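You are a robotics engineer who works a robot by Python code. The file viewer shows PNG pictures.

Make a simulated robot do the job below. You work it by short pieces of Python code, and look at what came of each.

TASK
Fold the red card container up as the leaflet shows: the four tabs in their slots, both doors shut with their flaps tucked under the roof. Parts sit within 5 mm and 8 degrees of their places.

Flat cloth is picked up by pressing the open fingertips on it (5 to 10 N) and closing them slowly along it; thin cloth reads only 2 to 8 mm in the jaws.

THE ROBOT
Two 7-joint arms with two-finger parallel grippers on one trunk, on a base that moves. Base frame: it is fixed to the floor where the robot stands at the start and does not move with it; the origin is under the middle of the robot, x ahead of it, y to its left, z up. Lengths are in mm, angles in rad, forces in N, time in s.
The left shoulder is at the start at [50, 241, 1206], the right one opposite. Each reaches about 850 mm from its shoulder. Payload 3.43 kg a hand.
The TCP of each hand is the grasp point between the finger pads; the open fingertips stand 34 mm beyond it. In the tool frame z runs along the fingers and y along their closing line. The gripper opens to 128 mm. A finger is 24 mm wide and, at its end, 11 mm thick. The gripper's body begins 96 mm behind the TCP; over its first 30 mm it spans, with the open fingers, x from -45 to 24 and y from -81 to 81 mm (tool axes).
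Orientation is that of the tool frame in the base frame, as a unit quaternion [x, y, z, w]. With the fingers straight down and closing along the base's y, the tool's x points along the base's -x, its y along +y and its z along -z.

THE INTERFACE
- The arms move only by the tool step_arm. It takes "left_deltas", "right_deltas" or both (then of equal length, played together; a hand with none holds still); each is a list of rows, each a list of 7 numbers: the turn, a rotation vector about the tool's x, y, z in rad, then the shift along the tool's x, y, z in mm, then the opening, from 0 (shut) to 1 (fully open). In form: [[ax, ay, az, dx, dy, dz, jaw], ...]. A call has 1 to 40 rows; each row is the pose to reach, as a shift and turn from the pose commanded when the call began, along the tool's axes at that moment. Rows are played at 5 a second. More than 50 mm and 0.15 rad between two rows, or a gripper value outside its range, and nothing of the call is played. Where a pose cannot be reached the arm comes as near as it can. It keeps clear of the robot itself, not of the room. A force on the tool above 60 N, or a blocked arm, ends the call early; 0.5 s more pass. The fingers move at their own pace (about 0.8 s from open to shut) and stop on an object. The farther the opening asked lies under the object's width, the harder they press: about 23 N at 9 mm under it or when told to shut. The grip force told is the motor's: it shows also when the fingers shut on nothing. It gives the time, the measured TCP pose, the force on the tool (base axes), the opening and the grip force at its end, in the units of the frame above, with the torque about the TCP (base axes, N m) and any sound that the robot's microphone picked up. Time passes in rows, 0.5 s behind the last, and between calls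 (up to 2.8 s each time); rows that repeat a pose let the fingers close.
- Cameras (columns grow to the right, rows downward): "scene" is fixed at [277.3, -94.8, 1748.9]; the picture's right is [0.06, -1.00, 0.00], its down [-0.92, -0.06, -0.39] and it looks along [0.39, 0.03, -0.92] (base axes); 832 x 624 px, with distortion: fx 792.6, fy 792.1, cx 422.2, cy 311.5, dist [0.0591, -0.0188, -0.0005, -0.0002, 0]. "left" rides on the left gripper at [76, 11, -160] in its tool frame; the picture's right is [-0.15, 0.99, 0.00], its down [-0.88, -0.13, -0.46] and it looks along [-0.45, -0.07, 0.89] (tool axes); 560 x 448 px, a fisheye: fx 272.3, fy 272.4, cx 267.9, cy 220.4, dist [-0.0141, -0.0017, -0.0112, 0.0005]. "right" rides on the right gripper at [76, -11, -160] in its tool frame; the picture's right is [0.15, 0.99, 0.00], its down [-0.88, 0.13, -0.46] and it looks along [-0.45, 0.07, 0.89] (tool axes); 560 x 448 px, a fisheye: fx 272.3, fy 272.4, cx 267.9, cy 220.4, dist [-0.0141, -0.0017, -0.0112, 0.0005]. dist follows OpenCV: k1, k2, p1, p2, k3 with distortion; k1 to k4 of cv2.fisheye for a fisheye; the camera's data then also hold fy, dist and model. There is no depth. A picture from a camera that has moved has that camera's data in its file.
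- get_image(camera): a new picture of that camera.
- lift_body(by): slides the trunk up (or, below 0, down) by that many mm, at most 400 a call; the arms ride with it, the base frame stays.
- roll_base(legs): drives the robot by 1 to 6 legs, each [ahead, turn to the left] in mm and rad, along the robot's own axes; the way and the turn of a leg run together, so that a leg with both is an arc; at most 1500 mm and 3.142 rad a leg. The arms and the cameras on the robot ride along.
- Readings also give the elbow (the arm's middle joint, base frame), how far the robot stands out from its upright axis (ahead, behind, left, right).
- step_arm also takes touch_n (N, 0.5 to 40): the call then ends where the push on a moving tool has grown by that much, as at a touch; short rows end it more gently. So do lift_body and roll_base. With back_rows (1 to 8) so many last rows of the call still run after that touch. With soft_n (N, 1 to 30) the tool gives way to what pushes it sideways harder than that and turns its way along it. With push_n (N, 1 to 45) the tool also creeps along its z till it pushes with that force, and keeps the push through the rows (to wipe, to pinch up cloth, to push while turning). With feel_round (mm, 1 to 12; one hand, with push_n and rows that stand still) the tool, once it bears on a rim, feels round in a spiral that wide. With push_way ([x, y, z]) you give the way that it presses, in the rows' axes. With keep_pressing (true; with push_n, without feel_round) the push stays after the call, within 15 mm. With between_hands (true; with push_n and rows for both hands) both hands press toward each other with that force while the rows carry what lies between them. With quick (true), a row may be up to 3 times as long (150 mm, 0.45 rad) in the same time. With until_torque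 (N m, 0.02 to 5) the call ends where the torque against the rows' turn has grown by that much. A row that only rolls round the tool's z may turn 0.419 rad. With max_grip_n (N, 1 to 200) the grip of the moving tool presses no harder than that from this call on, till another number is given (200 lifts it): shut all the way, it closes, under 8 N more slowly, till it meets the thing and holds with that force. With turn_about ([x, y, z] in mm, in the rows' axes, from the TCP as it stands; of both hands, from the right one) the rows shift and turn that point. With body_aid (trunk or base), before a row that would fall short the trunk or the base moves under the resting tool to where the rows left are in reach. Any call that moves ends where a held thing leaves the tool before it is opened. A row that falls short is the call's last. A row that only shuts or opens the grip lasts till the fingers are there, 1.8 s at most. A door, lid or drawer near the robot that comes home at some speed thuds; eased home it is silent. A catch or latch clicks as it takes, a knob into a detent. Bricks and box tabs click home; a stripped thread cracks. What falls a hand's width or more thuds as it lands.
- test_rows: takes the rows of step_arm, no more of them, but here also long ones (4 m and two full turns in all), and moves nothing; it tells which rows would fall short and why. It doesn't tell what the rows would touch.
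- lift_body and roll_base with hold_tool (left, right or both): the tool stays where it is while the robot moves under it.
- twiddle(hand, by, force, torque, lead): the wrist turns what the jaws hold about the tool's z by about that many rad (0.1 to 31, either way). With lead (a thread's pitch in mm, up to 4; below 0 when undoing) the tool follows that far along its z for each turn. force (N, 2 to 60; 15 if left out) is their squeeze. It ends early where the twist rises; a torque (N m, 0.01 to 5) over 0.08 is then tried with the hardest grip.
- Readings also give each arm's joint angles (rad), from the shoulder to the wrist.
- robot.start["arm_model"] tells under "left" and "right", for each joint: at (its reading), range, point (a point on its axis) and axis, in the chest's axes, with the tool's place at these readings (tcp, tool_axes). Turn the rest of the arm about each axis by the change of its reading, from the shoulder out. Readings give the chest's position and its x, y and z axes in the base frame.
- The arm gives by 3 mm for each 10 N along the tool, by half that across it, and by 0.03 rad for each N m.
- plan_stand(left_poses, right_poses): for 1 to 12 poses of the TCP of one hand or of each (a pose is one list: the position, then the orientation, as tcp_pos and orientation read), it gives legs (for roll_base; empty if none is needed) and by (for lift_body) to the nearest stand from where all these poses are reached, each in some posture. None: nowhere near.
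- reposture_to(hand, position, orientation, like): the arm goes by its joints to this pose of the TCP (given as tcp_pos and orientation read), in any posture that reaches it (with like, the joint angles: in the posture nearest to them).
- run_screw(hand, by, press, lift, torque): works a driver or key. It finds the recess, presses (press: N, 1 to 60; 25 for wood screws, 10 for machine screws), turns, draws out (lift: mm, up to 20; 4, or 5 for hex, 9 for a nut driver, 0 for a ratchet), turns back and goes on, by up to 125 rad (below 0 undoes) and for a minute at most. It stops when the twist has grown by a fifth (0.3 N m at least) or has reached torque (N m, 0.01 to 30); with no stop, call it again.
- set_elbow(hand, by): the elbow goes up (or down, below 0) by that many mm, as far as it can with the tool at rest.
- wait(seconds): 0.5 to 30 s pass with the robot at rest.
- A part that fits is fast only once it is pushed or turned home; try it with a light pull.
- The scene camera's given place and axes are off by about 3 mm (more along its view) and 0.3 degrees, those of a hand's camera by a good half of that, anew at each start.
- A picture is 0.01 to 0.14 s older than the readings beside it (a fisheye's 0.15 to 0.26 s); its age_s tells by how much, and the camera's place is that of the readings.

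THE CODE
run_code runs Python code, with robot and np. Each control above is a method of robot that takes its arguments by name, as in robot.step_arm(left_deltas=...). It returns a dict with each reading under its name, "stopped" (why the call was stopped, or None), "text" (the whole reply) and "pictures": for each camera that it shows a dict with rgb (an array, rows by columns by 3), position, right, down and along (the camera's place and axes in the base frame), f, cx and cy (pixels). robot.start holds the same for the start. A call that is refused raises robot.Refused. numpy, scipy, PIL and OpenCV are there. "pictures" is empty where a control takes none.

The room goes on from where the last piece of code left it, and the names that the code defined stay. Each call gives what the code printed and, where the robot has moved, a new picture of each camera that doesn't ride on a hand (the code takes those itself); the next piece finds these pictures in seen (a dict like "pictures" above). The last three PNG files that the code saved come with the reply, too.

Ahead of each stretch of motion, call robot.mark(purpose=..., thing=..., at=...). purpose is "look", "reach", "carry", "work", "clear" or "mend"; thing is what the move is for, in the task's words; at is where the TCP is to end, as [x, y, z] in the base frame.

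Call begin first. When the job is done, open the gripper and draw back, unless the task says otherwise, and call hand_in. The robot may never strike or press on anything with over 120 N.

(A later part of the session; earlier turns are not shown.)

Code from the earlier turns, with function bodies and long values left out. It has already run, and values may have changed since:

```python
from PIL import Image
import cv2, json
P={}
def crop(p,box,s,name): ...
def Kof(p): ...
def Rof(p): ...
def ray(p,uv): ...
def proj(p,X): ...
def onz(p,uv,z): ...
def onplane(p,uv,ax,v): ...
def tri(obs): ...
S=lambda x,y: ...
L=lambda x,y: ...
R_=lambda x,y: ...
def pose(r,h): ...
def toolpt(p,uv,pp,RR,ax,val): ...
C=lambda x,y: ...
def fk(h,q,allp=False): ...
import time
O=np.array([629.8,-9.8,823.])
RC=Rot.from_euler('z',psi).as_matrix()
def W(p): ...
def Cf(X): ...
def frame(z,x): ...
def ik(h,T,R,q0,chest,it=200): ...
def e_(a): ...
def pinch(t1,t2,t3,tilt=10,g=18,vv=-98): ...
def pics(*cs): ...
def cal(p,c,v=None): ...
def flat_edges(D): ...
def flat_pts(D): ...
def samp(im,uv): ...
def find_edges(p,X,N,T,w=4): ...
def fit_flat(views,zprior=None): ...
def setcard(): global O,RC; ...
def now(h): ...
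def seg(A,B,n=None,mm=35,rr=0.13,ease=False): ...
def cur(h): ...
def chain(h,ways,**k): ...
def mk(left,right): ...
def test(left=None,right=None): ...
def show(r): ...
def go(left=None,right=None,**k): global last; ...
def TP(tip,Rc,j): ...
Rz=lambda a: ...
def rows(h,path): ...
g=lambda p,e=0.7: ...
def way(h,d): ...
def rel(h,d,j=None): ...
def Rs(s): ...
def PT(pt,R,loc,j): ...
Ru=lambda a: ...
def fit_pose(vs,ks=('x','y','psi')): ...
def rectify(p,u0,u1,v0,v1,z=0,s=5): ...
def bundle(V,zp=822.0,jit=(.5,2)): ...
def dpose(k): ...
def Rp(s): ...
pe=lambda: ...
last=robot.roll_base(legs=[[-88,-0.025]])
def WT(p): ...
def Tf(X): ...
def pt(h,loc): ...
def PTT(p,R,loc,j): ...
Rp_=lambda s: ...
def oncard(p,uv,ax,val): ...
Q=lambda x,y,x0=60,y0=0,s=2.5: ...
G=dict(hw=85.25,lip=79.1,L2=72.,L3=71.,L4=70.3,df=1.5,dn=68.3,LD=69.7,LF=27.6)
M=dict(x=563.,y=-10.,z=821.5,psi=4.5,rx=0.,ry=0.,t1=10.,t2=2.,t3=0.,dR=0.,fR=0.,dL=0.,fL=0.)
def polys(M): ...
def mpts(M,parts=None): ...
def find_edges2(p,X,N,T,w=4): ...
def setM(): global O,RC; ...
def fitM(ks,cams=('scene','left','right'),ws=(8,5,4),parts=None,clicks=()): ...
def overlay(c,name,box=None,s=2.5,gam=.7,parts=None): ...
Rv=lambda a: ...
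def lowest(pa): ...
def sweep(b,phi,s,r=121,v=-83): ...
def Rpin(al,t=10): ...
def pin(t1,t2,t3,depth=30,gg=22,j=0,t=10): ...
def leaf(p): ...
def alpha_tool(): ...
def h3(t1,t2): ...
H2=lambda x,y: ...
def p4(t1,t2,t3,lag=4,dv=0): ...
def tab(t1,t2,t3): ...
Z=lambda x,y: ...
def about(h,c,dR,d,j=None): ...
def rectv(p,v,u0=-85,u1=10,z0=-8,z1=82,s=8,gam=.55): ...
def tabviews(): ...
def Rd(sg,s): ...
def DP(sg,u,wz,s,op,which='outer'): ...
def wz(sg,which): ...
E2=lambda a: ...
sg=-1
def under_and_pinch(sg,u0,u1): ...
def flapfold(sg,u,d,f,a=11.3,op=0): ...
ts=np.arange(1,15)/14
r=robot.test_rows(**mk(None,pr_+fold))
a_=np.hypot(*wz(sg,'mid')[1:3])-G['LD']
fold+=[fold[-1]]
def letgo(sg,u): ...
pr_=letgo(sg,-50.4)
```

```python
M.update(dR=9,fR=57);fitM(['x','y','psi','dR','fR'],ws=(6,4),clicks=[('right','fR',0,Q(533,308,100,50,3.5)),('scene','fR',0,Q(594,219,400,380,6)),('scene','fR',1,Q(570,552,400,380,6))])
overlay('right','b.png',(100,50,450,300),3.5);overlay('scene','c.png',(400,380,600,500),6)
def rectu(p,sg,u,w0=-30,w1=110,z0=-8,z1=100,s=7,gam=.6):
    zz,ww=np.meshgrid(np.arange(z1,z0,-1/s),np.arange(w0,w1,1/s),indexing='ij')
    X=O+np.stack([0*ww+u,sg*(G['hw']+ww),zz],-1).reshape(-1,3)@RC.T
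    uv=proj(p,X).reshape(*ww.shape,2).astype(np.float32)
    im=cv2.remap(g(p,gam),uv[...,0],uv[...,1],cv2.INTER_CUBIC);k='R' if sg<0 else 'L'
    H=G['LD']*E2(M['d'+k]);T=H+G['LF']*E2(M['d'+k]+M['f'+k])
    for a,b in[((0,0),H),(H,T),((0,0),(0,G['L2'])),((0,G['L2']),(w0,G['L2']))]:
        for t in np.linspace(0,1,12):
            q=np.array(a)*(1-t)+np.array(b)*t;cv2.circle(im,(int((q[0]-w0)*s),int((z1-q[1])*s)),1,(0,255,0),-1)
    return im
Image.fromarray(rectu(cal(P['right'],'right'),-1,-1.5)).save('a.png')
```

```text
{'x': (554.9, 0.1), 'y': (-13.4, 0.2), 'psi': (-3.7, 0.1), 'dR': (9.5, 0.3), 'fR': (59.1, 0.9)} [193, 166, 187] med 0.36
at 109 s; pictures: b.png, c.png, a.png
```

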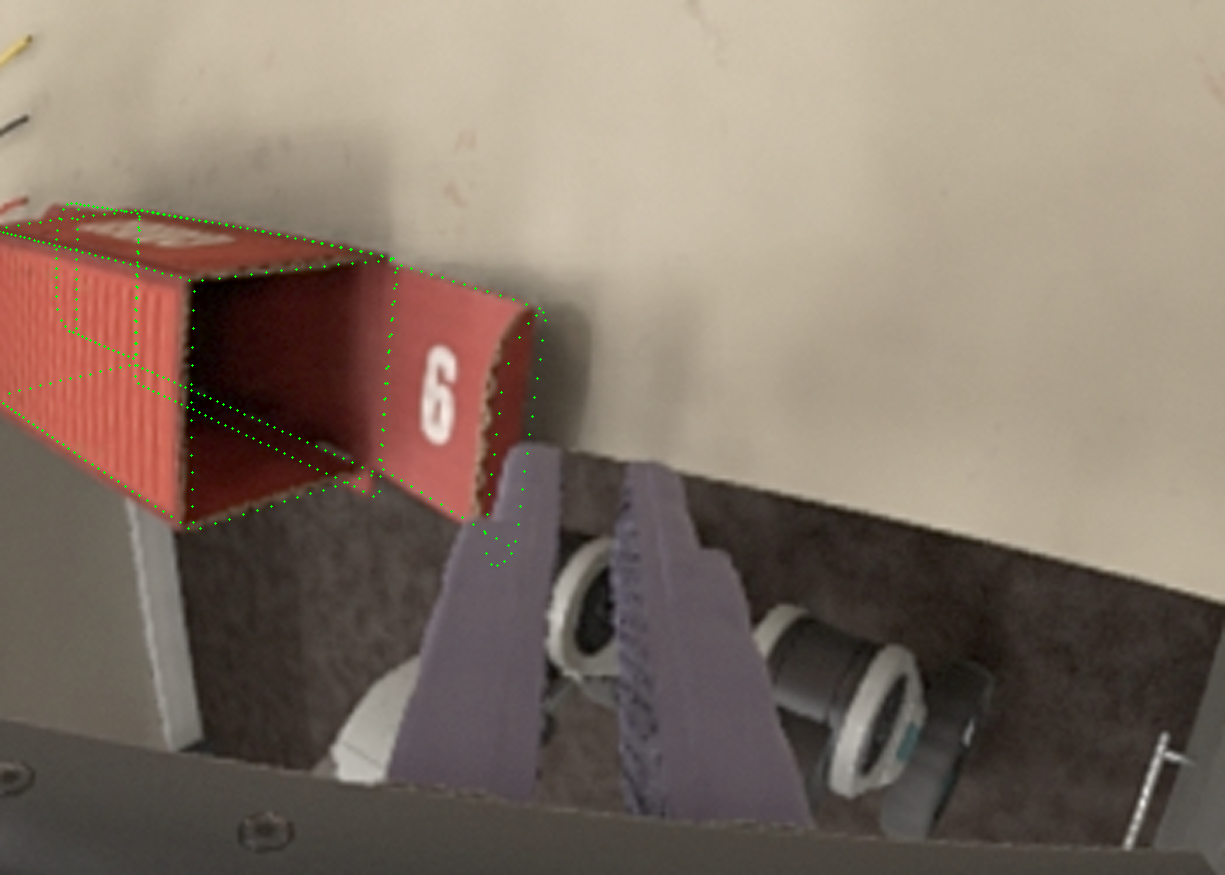

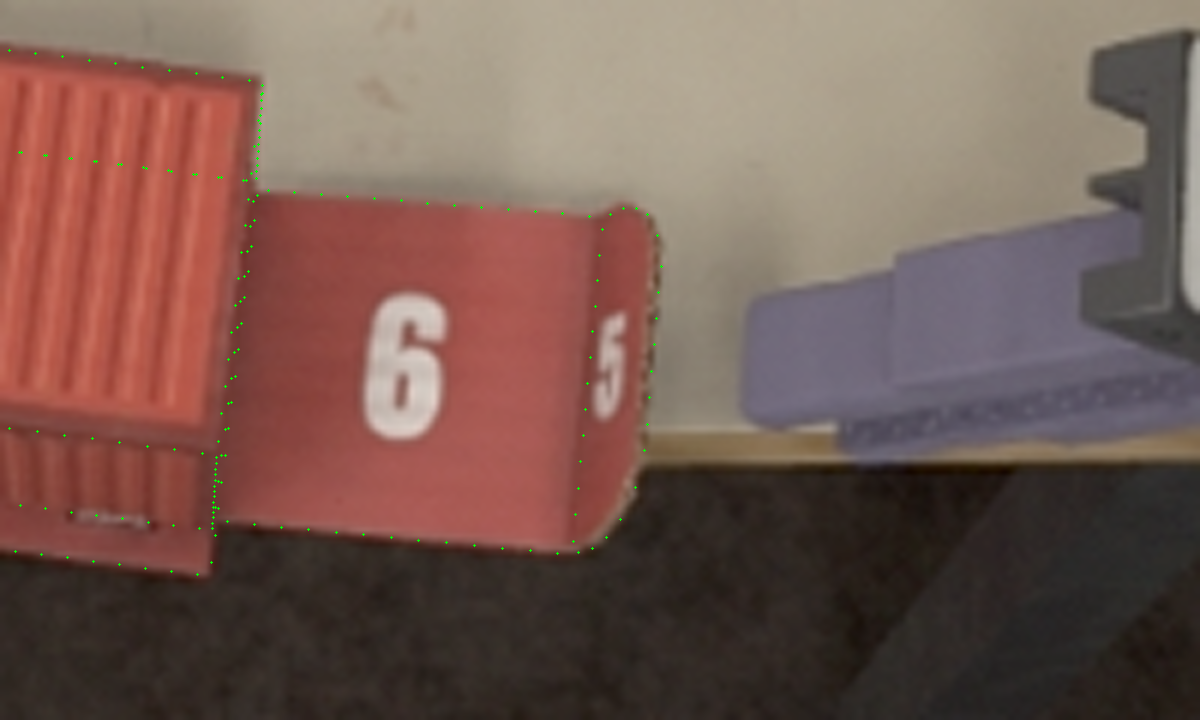

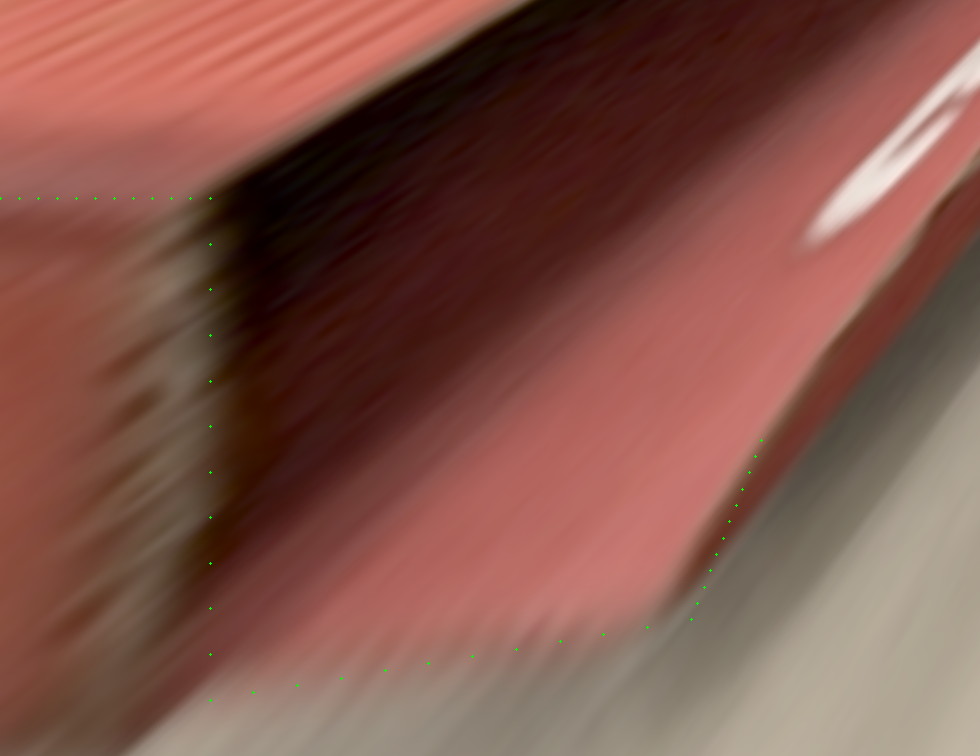

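```python
from scipy.optimize import minimize,brentq
G['LD']=69.3;G['LF']=28.0
TH=0.8
def fsd(X,m,s,op,k):
    # k=+1 inner (upper) finger, -1 outer; returns signed distance
    back=E2(90-s);side=E2(180-s)*k;r=X-m;y=r@side-op/2;z=r@back
    rr=np.where(y>5.5,4.,0.3);qy=np.abs(y-5.5)-5.5+rr;qz=-z+rr
    return np.hypot(np.maximum(qy,0),np.maximum(qz,0))+np.minimum(np.maximum(qy,qz),0)-rr
def roofsd(X):
    qy=X[...,0];qz=np.abs(X[...,1]-71.6)-TH;return np.hypot(np.maximum(qy,0),np.maximum(qz,0))+np.minimum(np.maximum(qy,qz),0)
SD=np.linspace(25,69.3,300);SF=np.linspace(0,27.4,200)
def cpts(d,f): return np.vstack([np.outer(SD,E2(d)),69.3*E2(d)+np.outer(SF,E2(d+f))])
def vpose(d,f,a,s,slack=0,opmin=8):
    X=cpts(d,f);n=E2(d+f-90);A0=69.3*E2(d)+a*E2(d+f)
    t=brentq(lambda t:fsd(X,A0+t*n,s,0,1).min()-TH,0.2,25);A=A0+t*n
    op=60
    while op>opmin and fsd(X,A-op/2*E2(180-s),s,op,-1).min()>TH: op-=0.1
    op+=slack;return np.r_[A-op/2*E2(180-s),s,op]
def simulate(way,mu=.5,ky=1.,err=(0,0),q0=(9.5,59),step=1.0):
    q=np.array(q0,float);mx=np.array([27.5,116.]);out=[];prev=None
    def bodies(X,p): return [fsd(X,p[:2],p[2],p[3],1),fsd(X,p[:2],p[2],p[3],-1),roofsd(X)]
    def tofinger(x,p,k): r=x-p[:2];return np.array([r@E2(90-p[2]),r@E2(180-p[2])-k*p[3]/2])
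    def fromfinger(l,p,k): return p[:2]+l[0]*E2(90-p[2])+(l[1]+k*p[3]/2)*E2(180-p[2])
    My=np.array([25*ky,25.]);kc=12.;fr=[]
    way=np.array(way,float)+np.r_[err,0,0]
    for A,B in zip(way[:-1],way[1:]):
        n=int(max(np.linalg.norm(B[:2]-A[:2]),abs(B[3]-A[3]))/step)+1
        for t in np.arange(1,n+1)/n:
            p=A+(B-A)*t;q_=q.copy();rest=mx*np.array([.42,.51])
            def En(q):
                x=q-rest;e=mx-rest;E=(My*np.where(x<e,x*x/2/e,x-e/2)).sum()*np.pi/180+0.002*((q-q_)**2).sum()+min(q[0],0)**2*10
                X=cpts(*q)
                for b in bodies(X,p): E+=.5*kc*(min(b[:300].min()-TH,0)**2+min(b[300:].min()-TH,0)**2)
                for i,bi,l,tt,N in fr:
                    x=l if bi==2 else fromfinger(l,p,1-2*bi);E+=mu*N*np.sqrt(((X[i]-x)@tt)**2+.0004)
                return E
            q=minimize(En,q,method='Nelder-Mead',options=dict(initial_simplex=[q,q+[.3,0],q+[0,.6]],xatol=.02,fatol=1e-3)).x
            mx=np.maximum(mx,q);X=cpts(*q);fr=[];Ns=[0,0,0]
            for bi,b in enumerate(bodies(X,p)):
                for lo,hi in((0,300),(300,500)):
                    i=lo+np.argmin(b[lo:hi]);N=kc*(TH-b[i])
                    if N>0:
                        gx=bodies(X[i]+np.array([[.01,0],[0,.01]]),p)[bi]-b[i];gx/=np.linalg.norm(gx)+1e-12
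                        fr.append((i,bi,X[i] if bi==2 else tofinger(X[i],p,1-2*bi),np.array([-gx[1],gx[0]]),N));Ns[bi]+=N
        out.append([*q,*cpts(*q)[-1],*Ns])
    return np.array(out)
def fixop(p,op): A=p[:2]+p[3]/2*E2(180-p[2]);return np.r_[A-op/2*E2(180-p[2]),p[2],op]
WAY=[fixop(vpose(10,59,17,52),10)+[5,0,0,0],fixop(vpose(15,75,16,54),14),fixop(vpose(20,95,15.5,56),19),vpose(26,110,15,58,3),vpose(40,112,15,58,.5),vpose(52,113,15,60),vpose(60,113,15,62),vpose(68,112,14,64),vpose(74.5,111,12.5,66)]
def outerpose(B,s,op): return np.r_[np.array(B)+op/2*E2(180-s),s,op]
p=WAY[-1];B_=p[:2]-p[3]/2*E2(180-p[2])
WAY+=[outerpose(B_+[-1,0],72,p[3]+6),outerpose(B_+[-3,2],72,p[3]+14),outerpose([0.8,B_[1]+8],72,p[3]+14)]
for p in WAY: print(p,'inner',p[:2]+p[3]/2*E2(180-p[2]),'outer',p[:2]-p[3]/2*E2(180-p[2]))
t0=time.time();print(simulate(WAY));print(time.time()-t0)
```

```text
[90.58 20.83 52.   10.  ] inner [87.5  24.77] outer [93.66 16.89]
[76.73 28.27 54.   14.  ] inner [72.62 33.94] outer [80.85 22.61]
[65.64 30.7  56.   19.  ] inner [60.33 38.57] outer [70.96 22.82]
[56.91 33.48 58.   18.5 ] inner [52.01 41.33] outer [61.81 25.64]
[44.27 45.62 58.   15.5 ] inner [40.17 52.2 ] outer [48.38 39.05]
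[32.33 52.26 60.   15.9 ] inner [28.35 59.14] outer [36.3  45.37]
[23.93 54.84 62.   17.4 ] inner [19.84 62.52] outer [28.01 47.16]
[16.06 56.55 64.   18.7 ] inner [11.96 64.95] outer [20.16 48.14]
[10.03 57.25 66.   19.8 ] inner [ 6.01 66.3 ] outer [14.06 48.21]
[ 9.08 60.48 72.   25.8 ] inner [ 5.09 72.75] outer [13.06 48.21]
[ 5.84 66.28 72.   33.8 ] inner [ 0.62 82.35] outer [11.06 50.21]
[-4.42 72.28 72.   33.8 ] inner [-9.64 88.35] outer [ 0.8  56.21]
[[ 16.28  72.6   67.05  46.83   0.26   0.     0.  ]
 [ 22.33  93.03  52.37  51.09   0.74   0.     0.  ]
 [ 28.23 111.03  40.3   50.66   1.85   0.     0.  ]
 [ 41.66 112.84  27.05  57.86   1.77   0.     0.  ]
 [ 52.97 113.29  15.12  61.83   1.74   0.     0.  ]
 [ 60.79 113.13   6.57  63.39   1.71   0.     0.  ]
 [ 67.86 111.34  -1.28  64.57   1.61   1.76   0.  ]
 [ 74.33 110.16  -8.6   64.58   1.77   1.93   0.  ]
 [ 75.54  98.28  -9.94  70.06   0.     0.9    0.67]
 [ 78.27  97.13 -13.22  70.05   0.     0.76   0.6 ]
 [ 89.87  88.58 -27.23  70.04   0.     0.57   0.48]]
0.5544312000274658
at 109 s; pictures: none, as the robot has not moved
```

```python
for mu in(.15,.5,1.1):
    for ky in(.6,1,1.6):
        s_=''
        for err in[(0,0),(2,0),(-2,0),(0,2),(0,-2)]:
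            o=simulate(WAY,mu,ky,err);s_+=f' | {o[3,0]:.0f},{o[3,1]:.0f} {o[6,0]:.0f},{o[6,1]:.0f} tip {o[-1,2]:.0f},{o[-1,3]:.0f} N{o[:-1,4:].max():.0f}'
        print(mu,ky,s_)
```

```text
0.15 0.6  | 40,111 68,111 tip -27,70 N2 | 38,107 66,110 tip -25,70 N2 | 41,115 70,113 tip -30,70 N2 | 41,106 69,103 tip -27,70 N2 | 38,117 67,118 tip -27,70 N2
0.15 1  | 40,111 68,111 tip -27,70 N2 | 38,107 66,110 tip -25,70 N2 | 41,115 70,113 tip -30,70 N2 | 41,106 69,103 tip -27,70 N2 | 38,116 67,118 tip -27,70 N2
0.15 1.6  | 11,120 12,62 tip 76,40 N2 | 12,116 12,61 tip 76,40 N1 | 11,123 12,63 tip 75,40 N2 | 13,117 12,61 tip 76,40 N1 | 10,122 12,63 tip 75,40 N2
0.5 0.6  | 43,114 70,113 tip -27,70 N2 | 41,108 67,111 tip -25,70 N2 | 42,117 70,113 tip -30,70 N3 | 42,106 69,103 tip -27,70 N2 | 40,119 67,118 tip -27,70 N3
0.5 1  | 42,113 68,111 tip -27,70 N2 | 40,107 66,110 tip -25,70 N2 | 41,115 70,113 tip -30,70 N2 | 41,106 69,103 tip -27,70 N2 | 38,116 67,118 tip -27,70 N2
0.5 1.6  | 39,111 68,111 tip -27,70 N2 | 38,107 66,110 tip -25,70 N2 | 41,115 70,113 tip -30,70 N3 | 41,105 69,103 tip -27,70 N2 | 38,116 67,118 tip -27,70 N3
1.1 0.6  | 42,113 69,113 tip -27,70 N2 | 40,107 67,110 tip -25,70 N3 | 45,121 72,116 tip -30,70 N2 | 42,106 69,103 tip -27,70 N2 | 43,125 71,126 tip -27,70 N2
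1.1 1  | 42,113 69,112 tip -27,70 N3 | 39,107 66,110 tip -25,70 N3 | 45,120 72,115 tip -30,70 N2 | 41,106 69,103 tip -27,70 N2 | 43,123 70,124 tip -27,70 N2
1.1 1.6  | 42,113 69,112 tip -27,70 N3 | 39,107 66,110 tip -25,70 N3 | 44,120 71,115 tip -30,70 N3 | 41,106 69,103 tip -27,70 N3 | 42,122 70,123 tip -27,70 N2
at 109 s; pictures: none, as the robot has not moved
```

```python
def WP(sg,p,u=-35,off=(0,0)): return DP(sg,u,np.array(p[:2])+off,p[2],p[3],'mid')
pr_=chain('right',[WP(sg,WAY[0]+[4,0,0,0])],mm=10,rr=.1);A=pr_[-1]
for p in WAY[1:5]:
    B=WP(sg,p);pr_+=seg(A,B,mm=5.5);A=B
pr_.append(A);print(lowest(pr_))
r=robot.test_rows(**mk(None,pr_+[WP(sg,p) for p in WAY[5:]]));print(r['text'])
if 'every row' in r['text']:
    robot.mark(purpose='work',thing='raise door 6 with flap 5 bent',at=A[0].tolist())
    go(right=pr_);pics();print(wz(sg,'inner'),wz(sg,'outer'))
    M.update(dR=41,fR=112);fitM(['x','y','psi','dR','fR'],ws=(6,4))
    overlay('right','b.png',(100,50,450,300),3.5);overlay('scene','c.png',(400,380,600,500),6)
```

```text
[75.86 56.48 37.04 37.57 38.1  38.63 39.15 37.69 36.24 34.96 33.68 36.72 39.75 42.79 45.82 45.82]
every row is in reach
t 112.4 stopped None chest [92.4, 0.2, 1106.5] []
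  left tcp [-39.1  70.1  31.2] tip [-35.11  45.16   8.44] F [ 0.78  0.35 11.9 ] M [-0.22 -0.02  0.02] w 0.0 17.5 q [ 1.12  0.96 -1.34  1.98 -1.39  0.82 -0.67]
  right tcp [ -35.29 -158.84   62.2 ] tip [ -35.26 -130.07   44.08] F [-0.3  -1.52  1.3 ] M [0.02 0.   0.05] w 16.0 0.7 q [ 1.26  1.22 -1.51  1.87 -0.75  0.88  0.24]
[-35.22  40.55  50.85  57.79] [-35.3   49.08  37.31  57.79]
{'x': (554.8, 0.1), 'y': (-13.3, 0.2), 'psi': (-3.7, 0.1), 'dR': (36.8, 0.2), 'fR': (119.3, 2.6)} [191, 194, 207] med 0.34
at 112 s; pictures: scene, b.png, c.png
```

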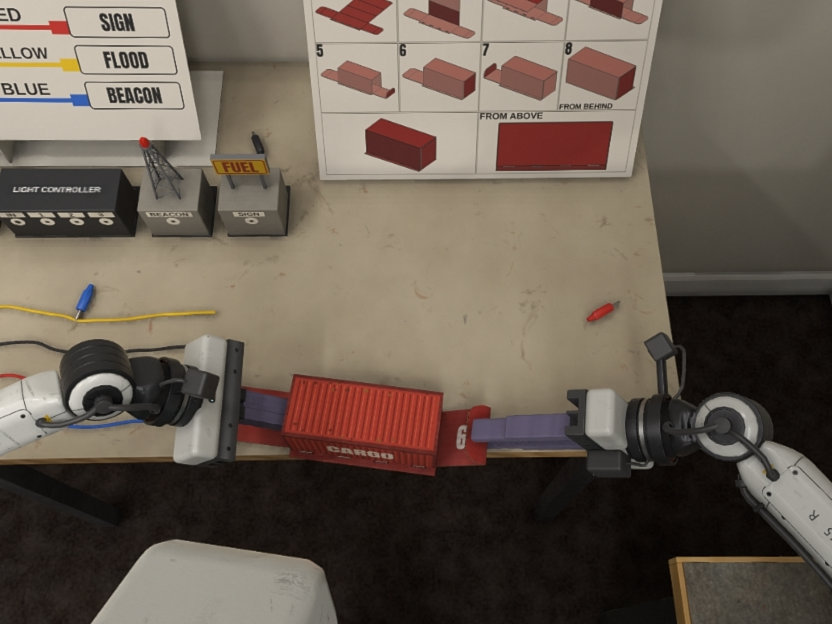

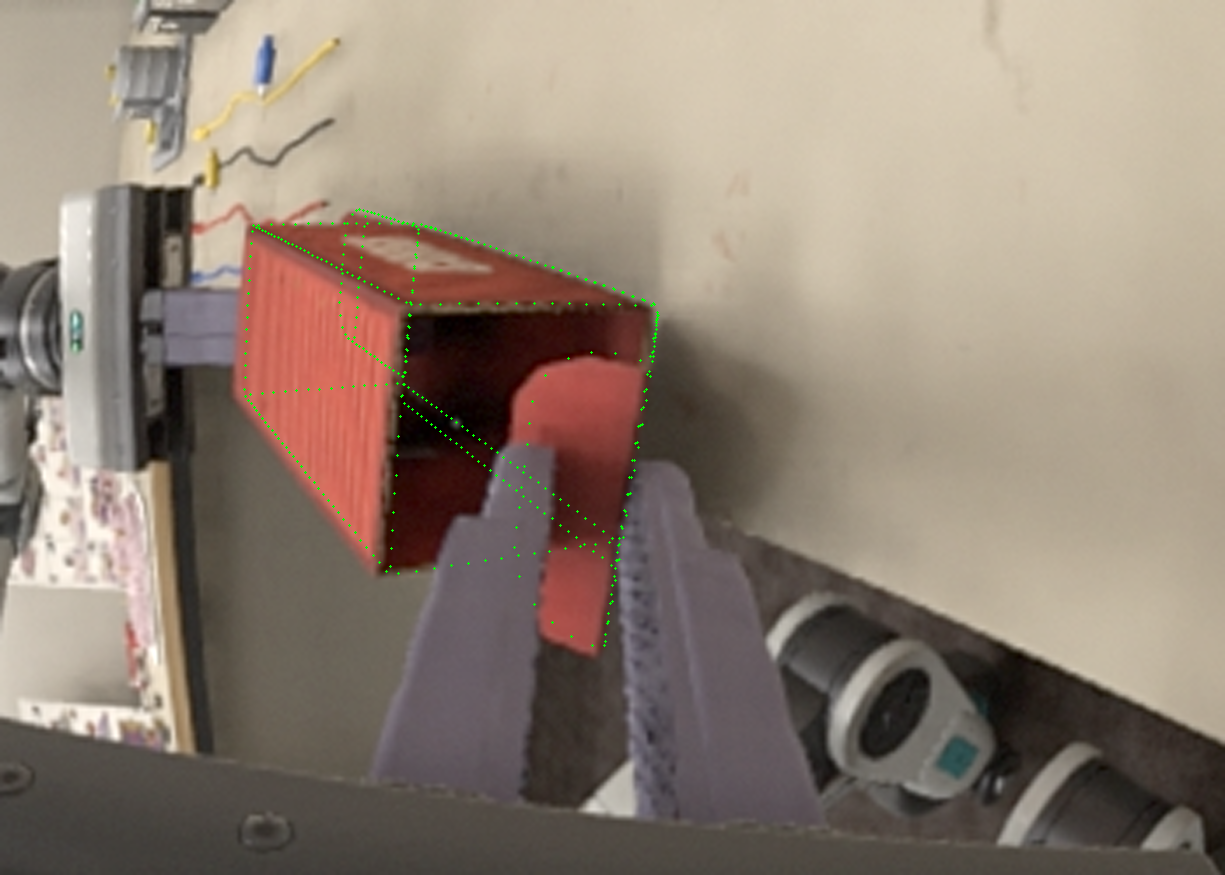

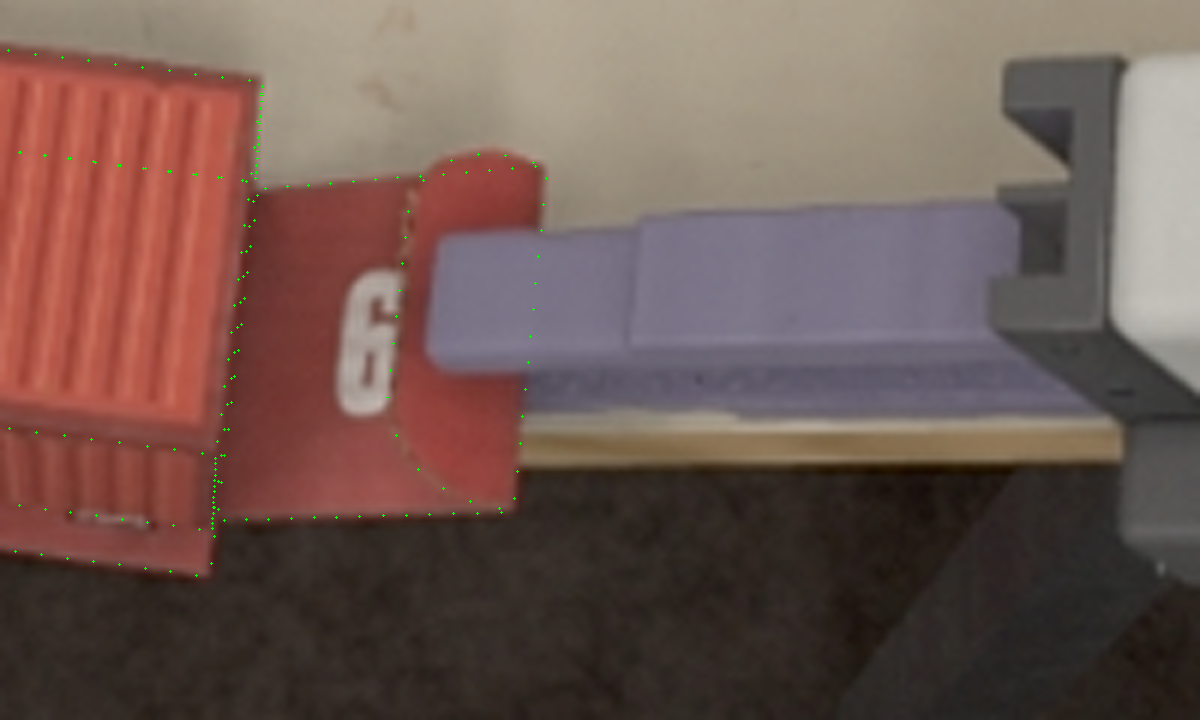

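```python
W6=fixop(vpose(64,113,14.5,63),19)
pr_=chain('right',[WP(sg,fixop(WAY[5],15.5))],mm=5);pr_+=[(a,b,19/128) for a,b,c in seg(pr_[-1],WP(sg,W6),mm=4.5)];pr_.append(pr_[-1])
robot.mark(purpose='work',thing='tuck flap 5 under the roof',at=WP(sg,WAY[8])[0].tolist())
go(right=pr_);pics();print(wz(sg,'inner'),wz(sg,'outer'),W6)
M.update(dR=63,fR=113);fitM(['x','y','psi','dR','fR'],ws=(5,4))
overlay('right','b.png',(170,90,350,270),5.5);overlay('scene','c.png',(400,380,540,490),8)
```

```text
t 114.6 stopped None chest [92.4, 0.3, 1106.5] []
  left tcp [-39.02  70.14  31.2 ] tip [-35.07  45.16   8.47] F [ 1.31 -0.12 12.6 ] M [-0.2  -0.02  0.01] w 0.0 18.2 q [ 1.12  0.96 -1.34  1.98 -1.39  0.82 -0.67]
  right tcp [ -33.66 -136.95   70.6 ] tip [ -33.68 -106.63   55.21] F [-1.16 -0.68  0.2 ] M [-0.01  0.06  0.03] w 10.1 2.9 q [ 1.2   1.19 -1.47  1.87 -0.67  0.83  0.17]
[-33.69  19.1   59.71  63.09] [-33.67  23.67  50.71  63.09] [20.25 55.27 63.   19.  ]
{'x': (555.0, 0.1), 'y': (-13.0, 0.3), 'psi': (-3.7, 0.1), 'dR': (62.3, 0.3), 'fR': (114.9, 7.4)} [171, 178, 185] med 0.33
at 115 s; pictures: scene, b.png, c.png
```

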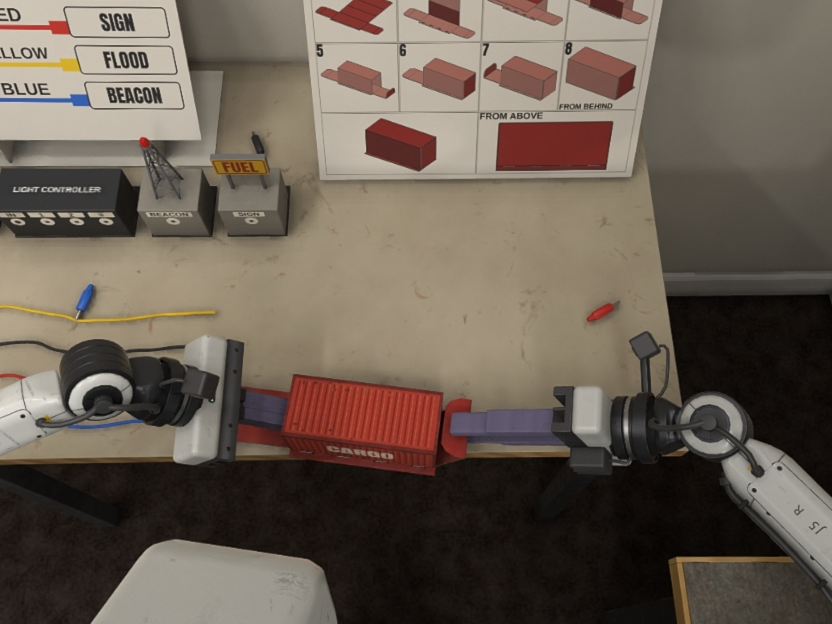

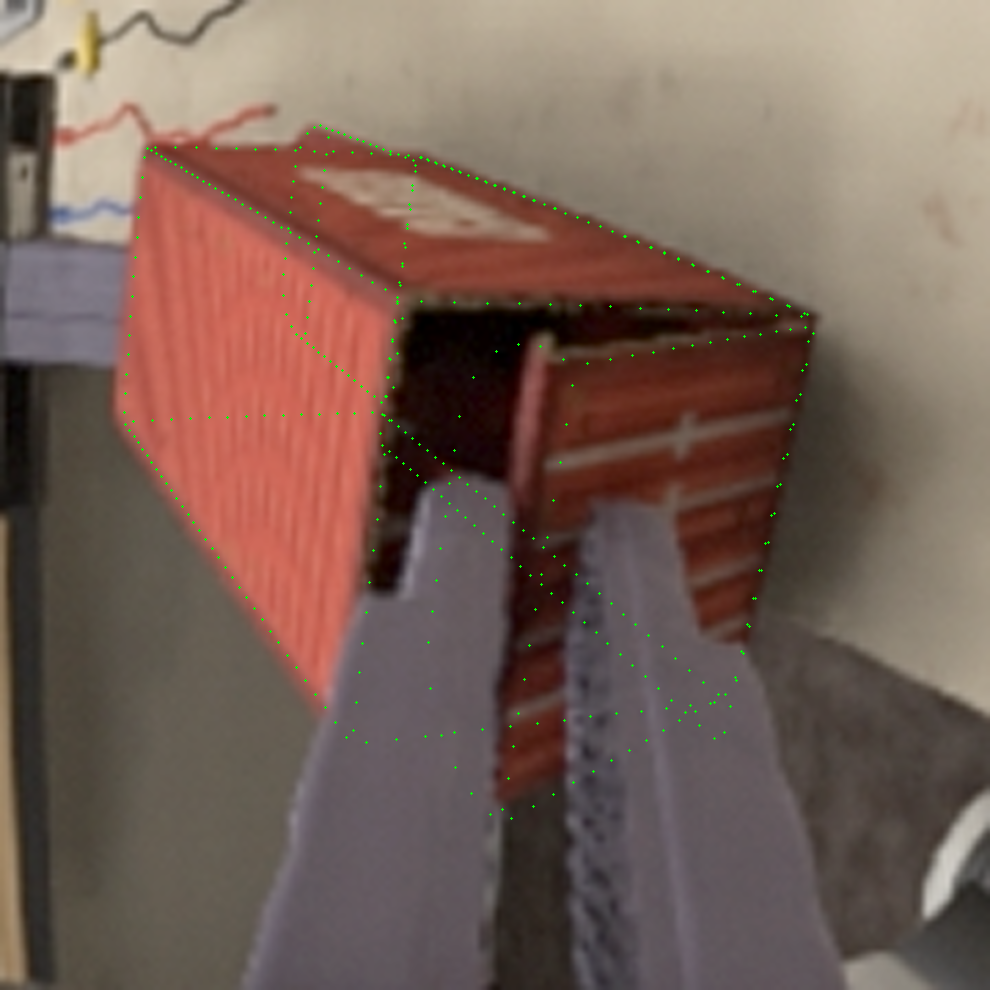

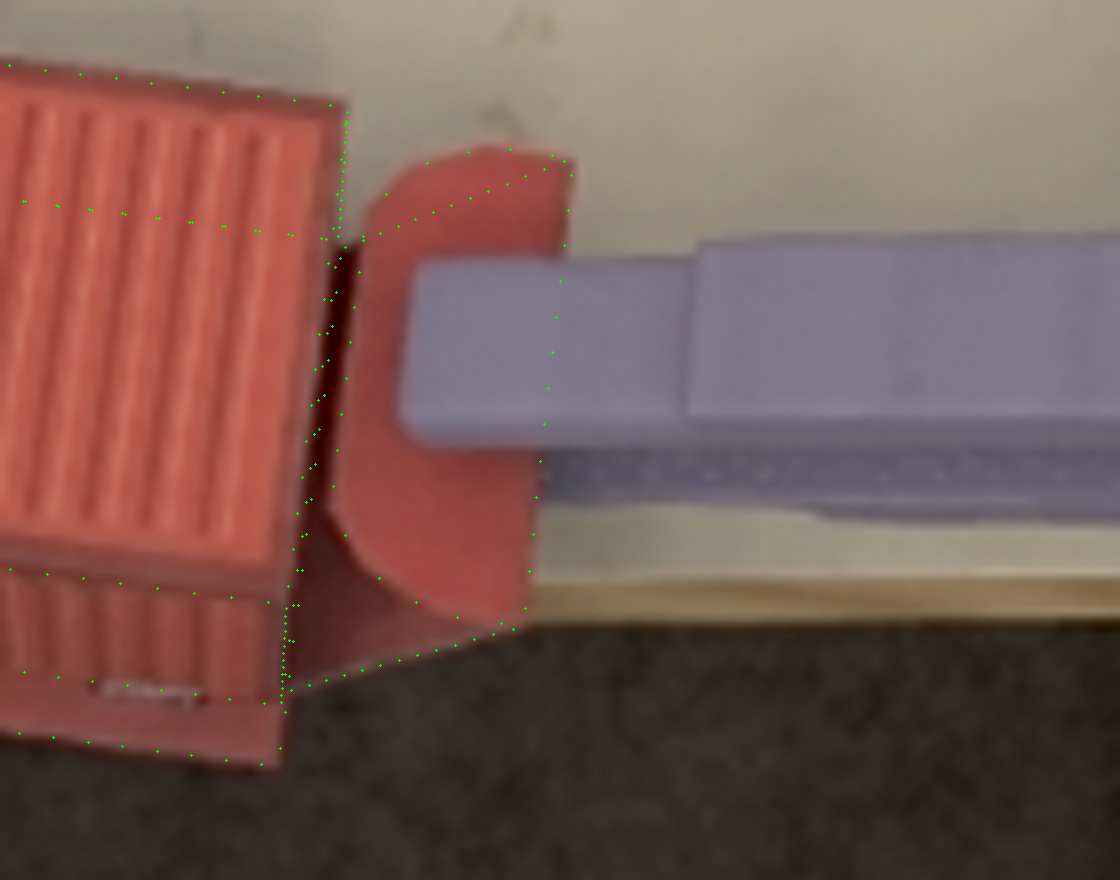

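```python
pr_=[(a,b,19/128) for a,b,c in chain('right',[WP(sg,fixop(WAY[7],19),off=(0,-.5)),WP(sg,fixop(WAY[8],19),off=(-.5,-.5))],mm=3)];pr_.append(pr_[-1])
go(right=pr_,max_grip_n=200);pics();print(wz(sg,'inner'),wz(sg,'outer'))
M.update(dR=74,fR=112);fitM(['x','y','psi','dR'],ws=(5,4))
overlay('right','b.png',(170,90,350,270),5.5);overlay('scene','c.png',(400,380,540,490),8)
```

```text
t 116.0 stopped None chest [92.3, 0.2, 1106.5] []
  left tcp [-39.09  69.87  31.2 ] tip [-35.18  44.94   8.4 ] F [ 0.59  0.14 12.2 ] M [-0.22 -0.06  0.02] w 0.0 18.0 q [ 1.12  0.96 -1.34  1.98 -1.39  0.82 -0.67]
  right tcp [ -34.94 -123.86   71.  ] tip [-34.92 -92.88  56.99] F [ 0.02 -0.3   2.4 ] M [ 0.01  0.01 -0.02] w 19.3 1.3 q [ 1.17  1.17 -1.46  1.87 -0.63  0.81  0.13]
[-34.94   3.66  65.78  65.67] [-34.9   11.61  48.2   65.67]
{'x': (554.9, 0.1), 'y': (-13.3, 0.3), 'psi': (-3.8, 0.1), 'dR': (76.4, 0.3)} [155, 169, 176] med 0.3
at 116 s; pictures: scene, b.png, c.png
```

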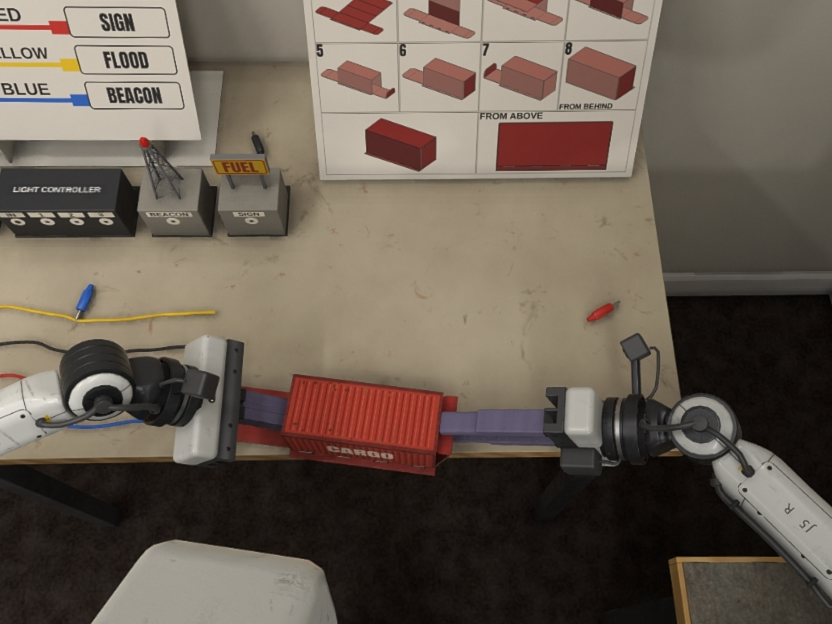

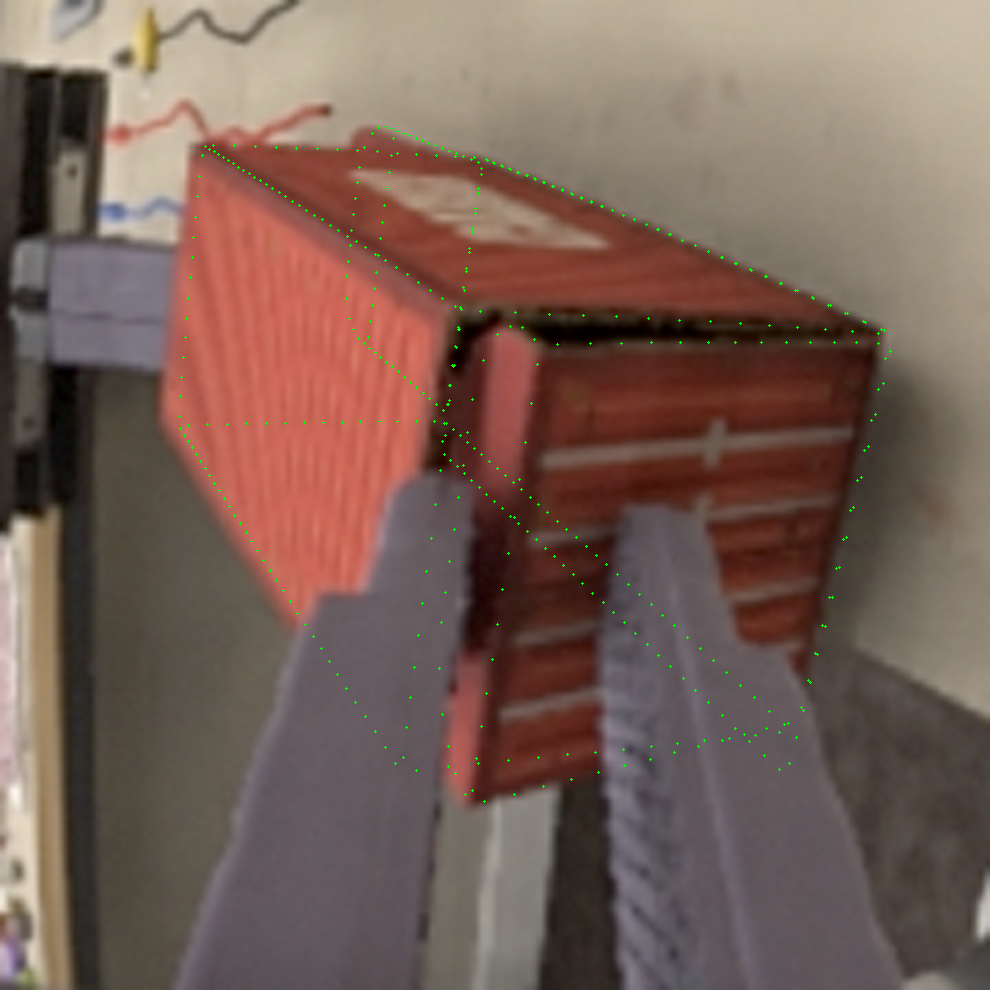

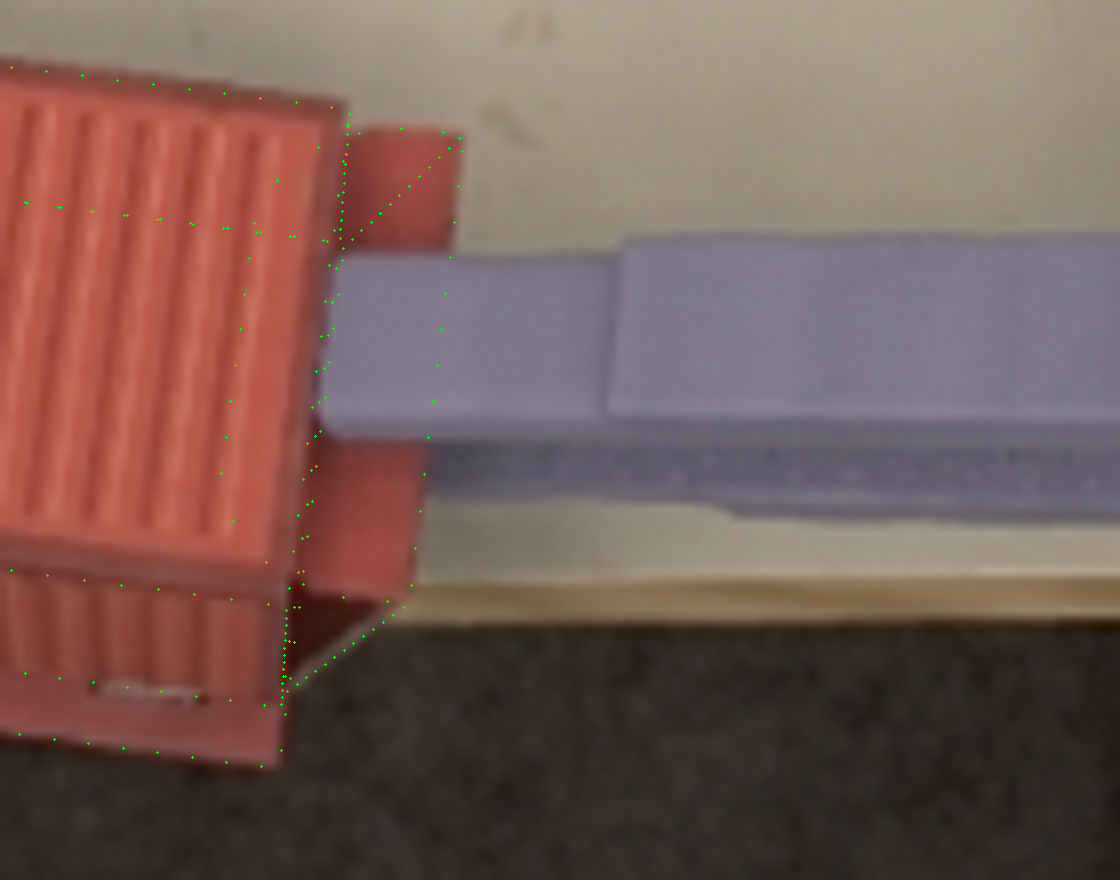

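```python
def shutdoor(sg,b0,u=-35):
    pa=[DP(sg,u,(b0[0]+1.2,b0[1]+3),67,19),DP(sg,u,(b0[0]+1.6,b0[1]+6),68,23),DP(sg,u,(b0[0]+1.2,56),68,27),DP(sg,u,(b0[0],57),68,27)]
    return pa,seg(pa[-1],DP(sg,u,(-1.5,58),68,27),mm=1.5)
p1,p2=shutdoor(sg,wz(sg,'outer')[1:3])
robot.mark(purpose='work',thing='shut door 6',at=p2[-1][0].tolist())
go(right=p1+p2,touch_n=5);pics();print(wz(sg,'inner'),wz(sg,'outer'))
M.update(dR=89,fR=90);fitM(['x','y','psi'],ws=(5,4))
overlay('right','b.png',(170,90,350,270),5.5);overlay('scene','c.png',(400,380,540,490),8)
```

```text
t 119.0 stopped None chest [92.5, 0.1, 1106.5] []
  left tcp [-38.97  70.05  31.4 ] tip [-35.    45.14   8.6 ] F [ 0.07  0.51 13.  ] M [-0.2  -0.02  0.  ] w 0.0 18.2 q [ 1.12  0.96 -1.33  1.98 -1.39  0.82 -0.67]
  right tcp [ -35.62 -112.72   83.5 ] tip [-35.68 -81.2   70.75] F [-0.39 -3.13 -1.7 ] M [-0.13  0.01  0.02] w 27.0 1.0 q [ 1.16  1.15 -1.44  1.88 -0.6   0.78  0.14]
[-35.64  -9.11  83.27  67.98] [-35.71   1.02  58.24  67.98]
{'x': (555.3, 0.1), 'y': (-12.9, 0.2), 'psi': (-3.6, 0.1)} [187, 187, 172] med 0.31
at 119 s; pictures: scene, b.png, c.png
```

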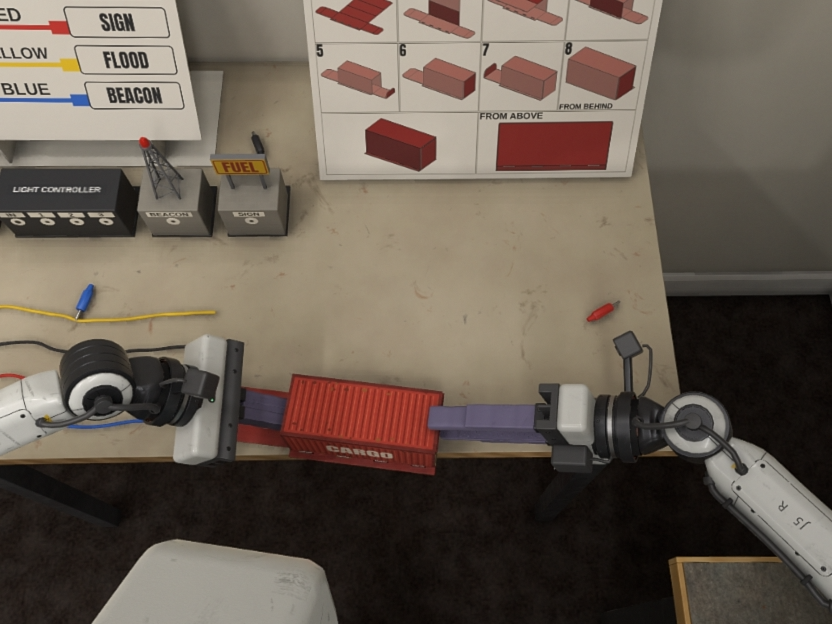

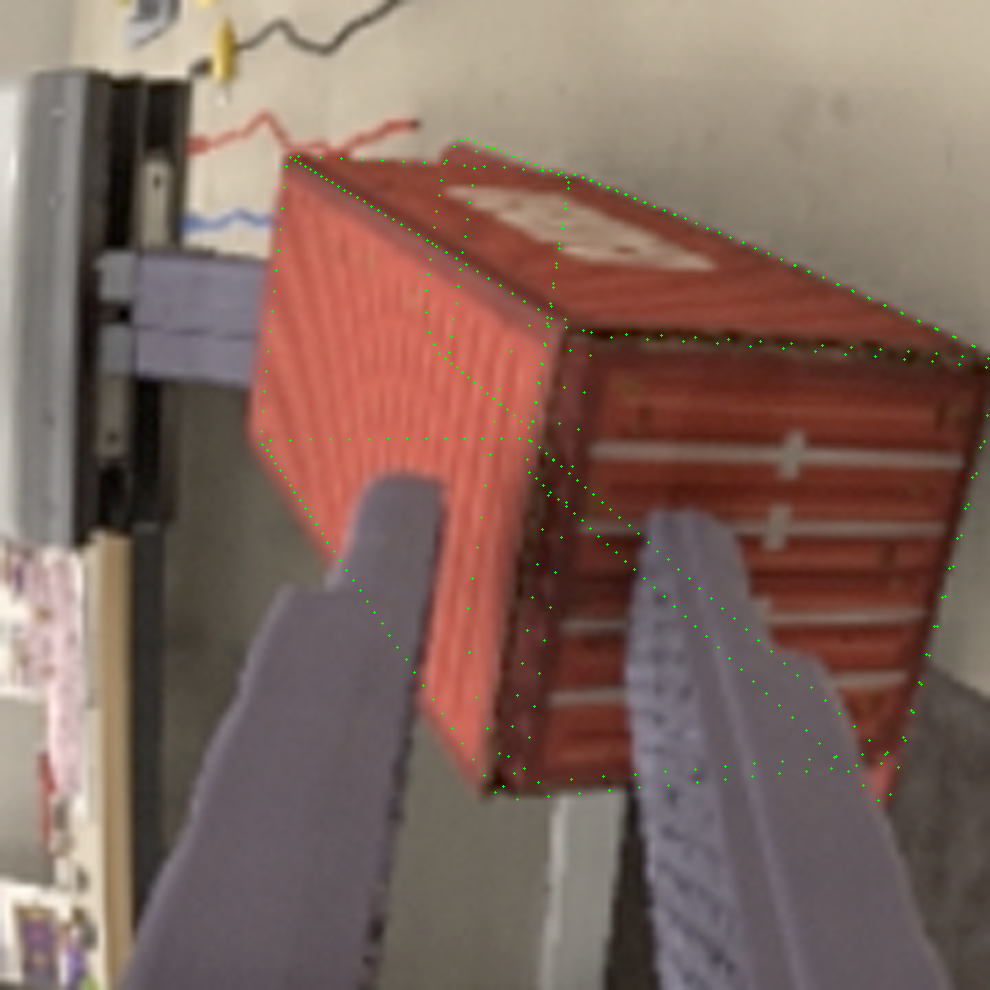

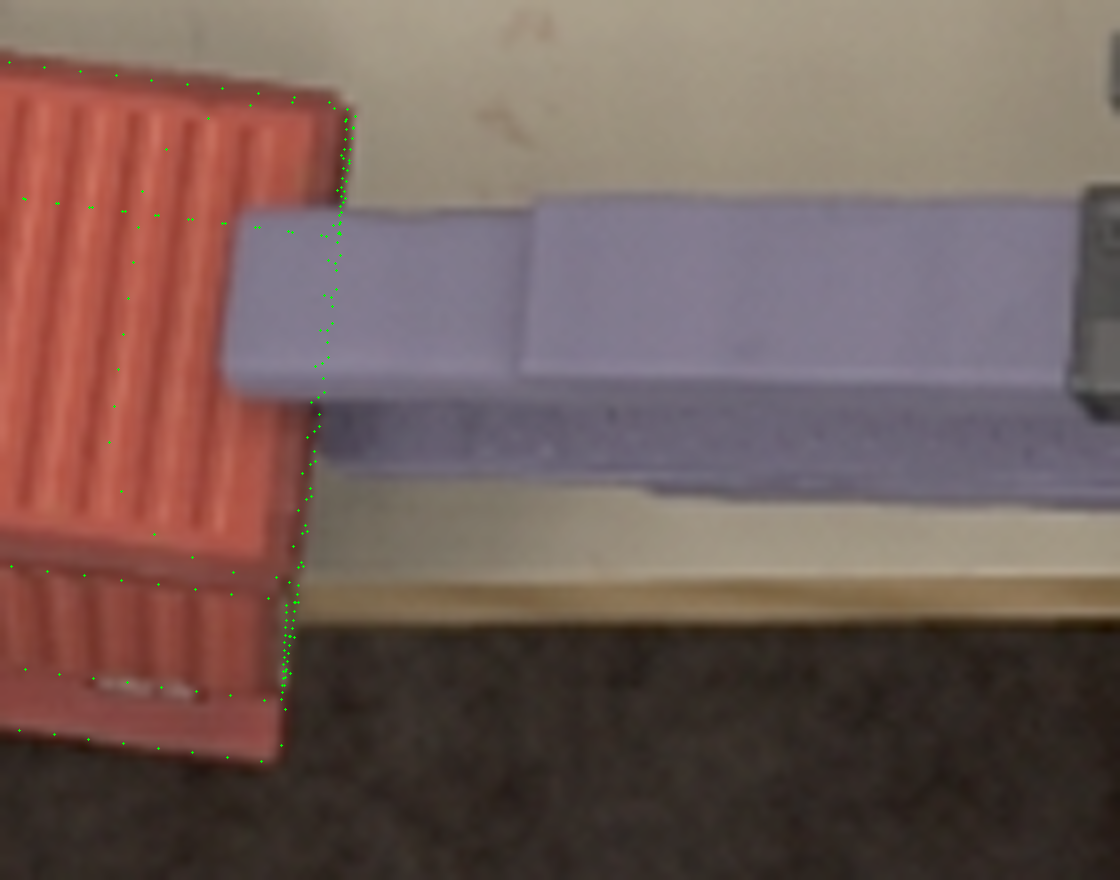

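```python
B=rel('right',[0,1.8,-3.0])
go(right=chain('right',[B],n=4)+[B,B]);pics();print(wz(sg,'outer'),last['right_mean force'])
fitM(['x','y','psi'],ws=(5,4))
crop(g(P['right']),(170,90,370,270),5.5,'b.png');crop(g(P['scene']),(400,380,540,490),8,'c.png')
```

```text
t 120.3 stopped None chest [92.4, 0.1, 1106.5] []
  left tcp [-39.21  69.95  31.2 ] tip [-35.34  45.02   8.4 ] F [ 0.75 -0.76 12.6 ] M [-0.22 -0.02 -0.01] w 0.0 17.7 q [ 1.12  0.96 -1.34  1.98 -1.39  0.82 -0.67]
  right tcp [ -35.86 -109.89   81.2 ] tip [-35.77 -78.35  68.49] F [ 0.38 -2.88  0.9 ] M [-0.03  0.01 -0.01] w 26.7 0.3 q [ 1.15  1.15 -1.44  1.88 -0.6   0.78  0.13]
[-35.79  -1.91  56.11  68.05] [-0.66, -3.2, 0.85]
{'x': (555.3, 0.1), 'y': (-12.4, 0.2), 'psi': (-3.5, 0.1)} [188, 181, 168] med 0.29
at 120 s; pictures: scene, b.png, c.png
```

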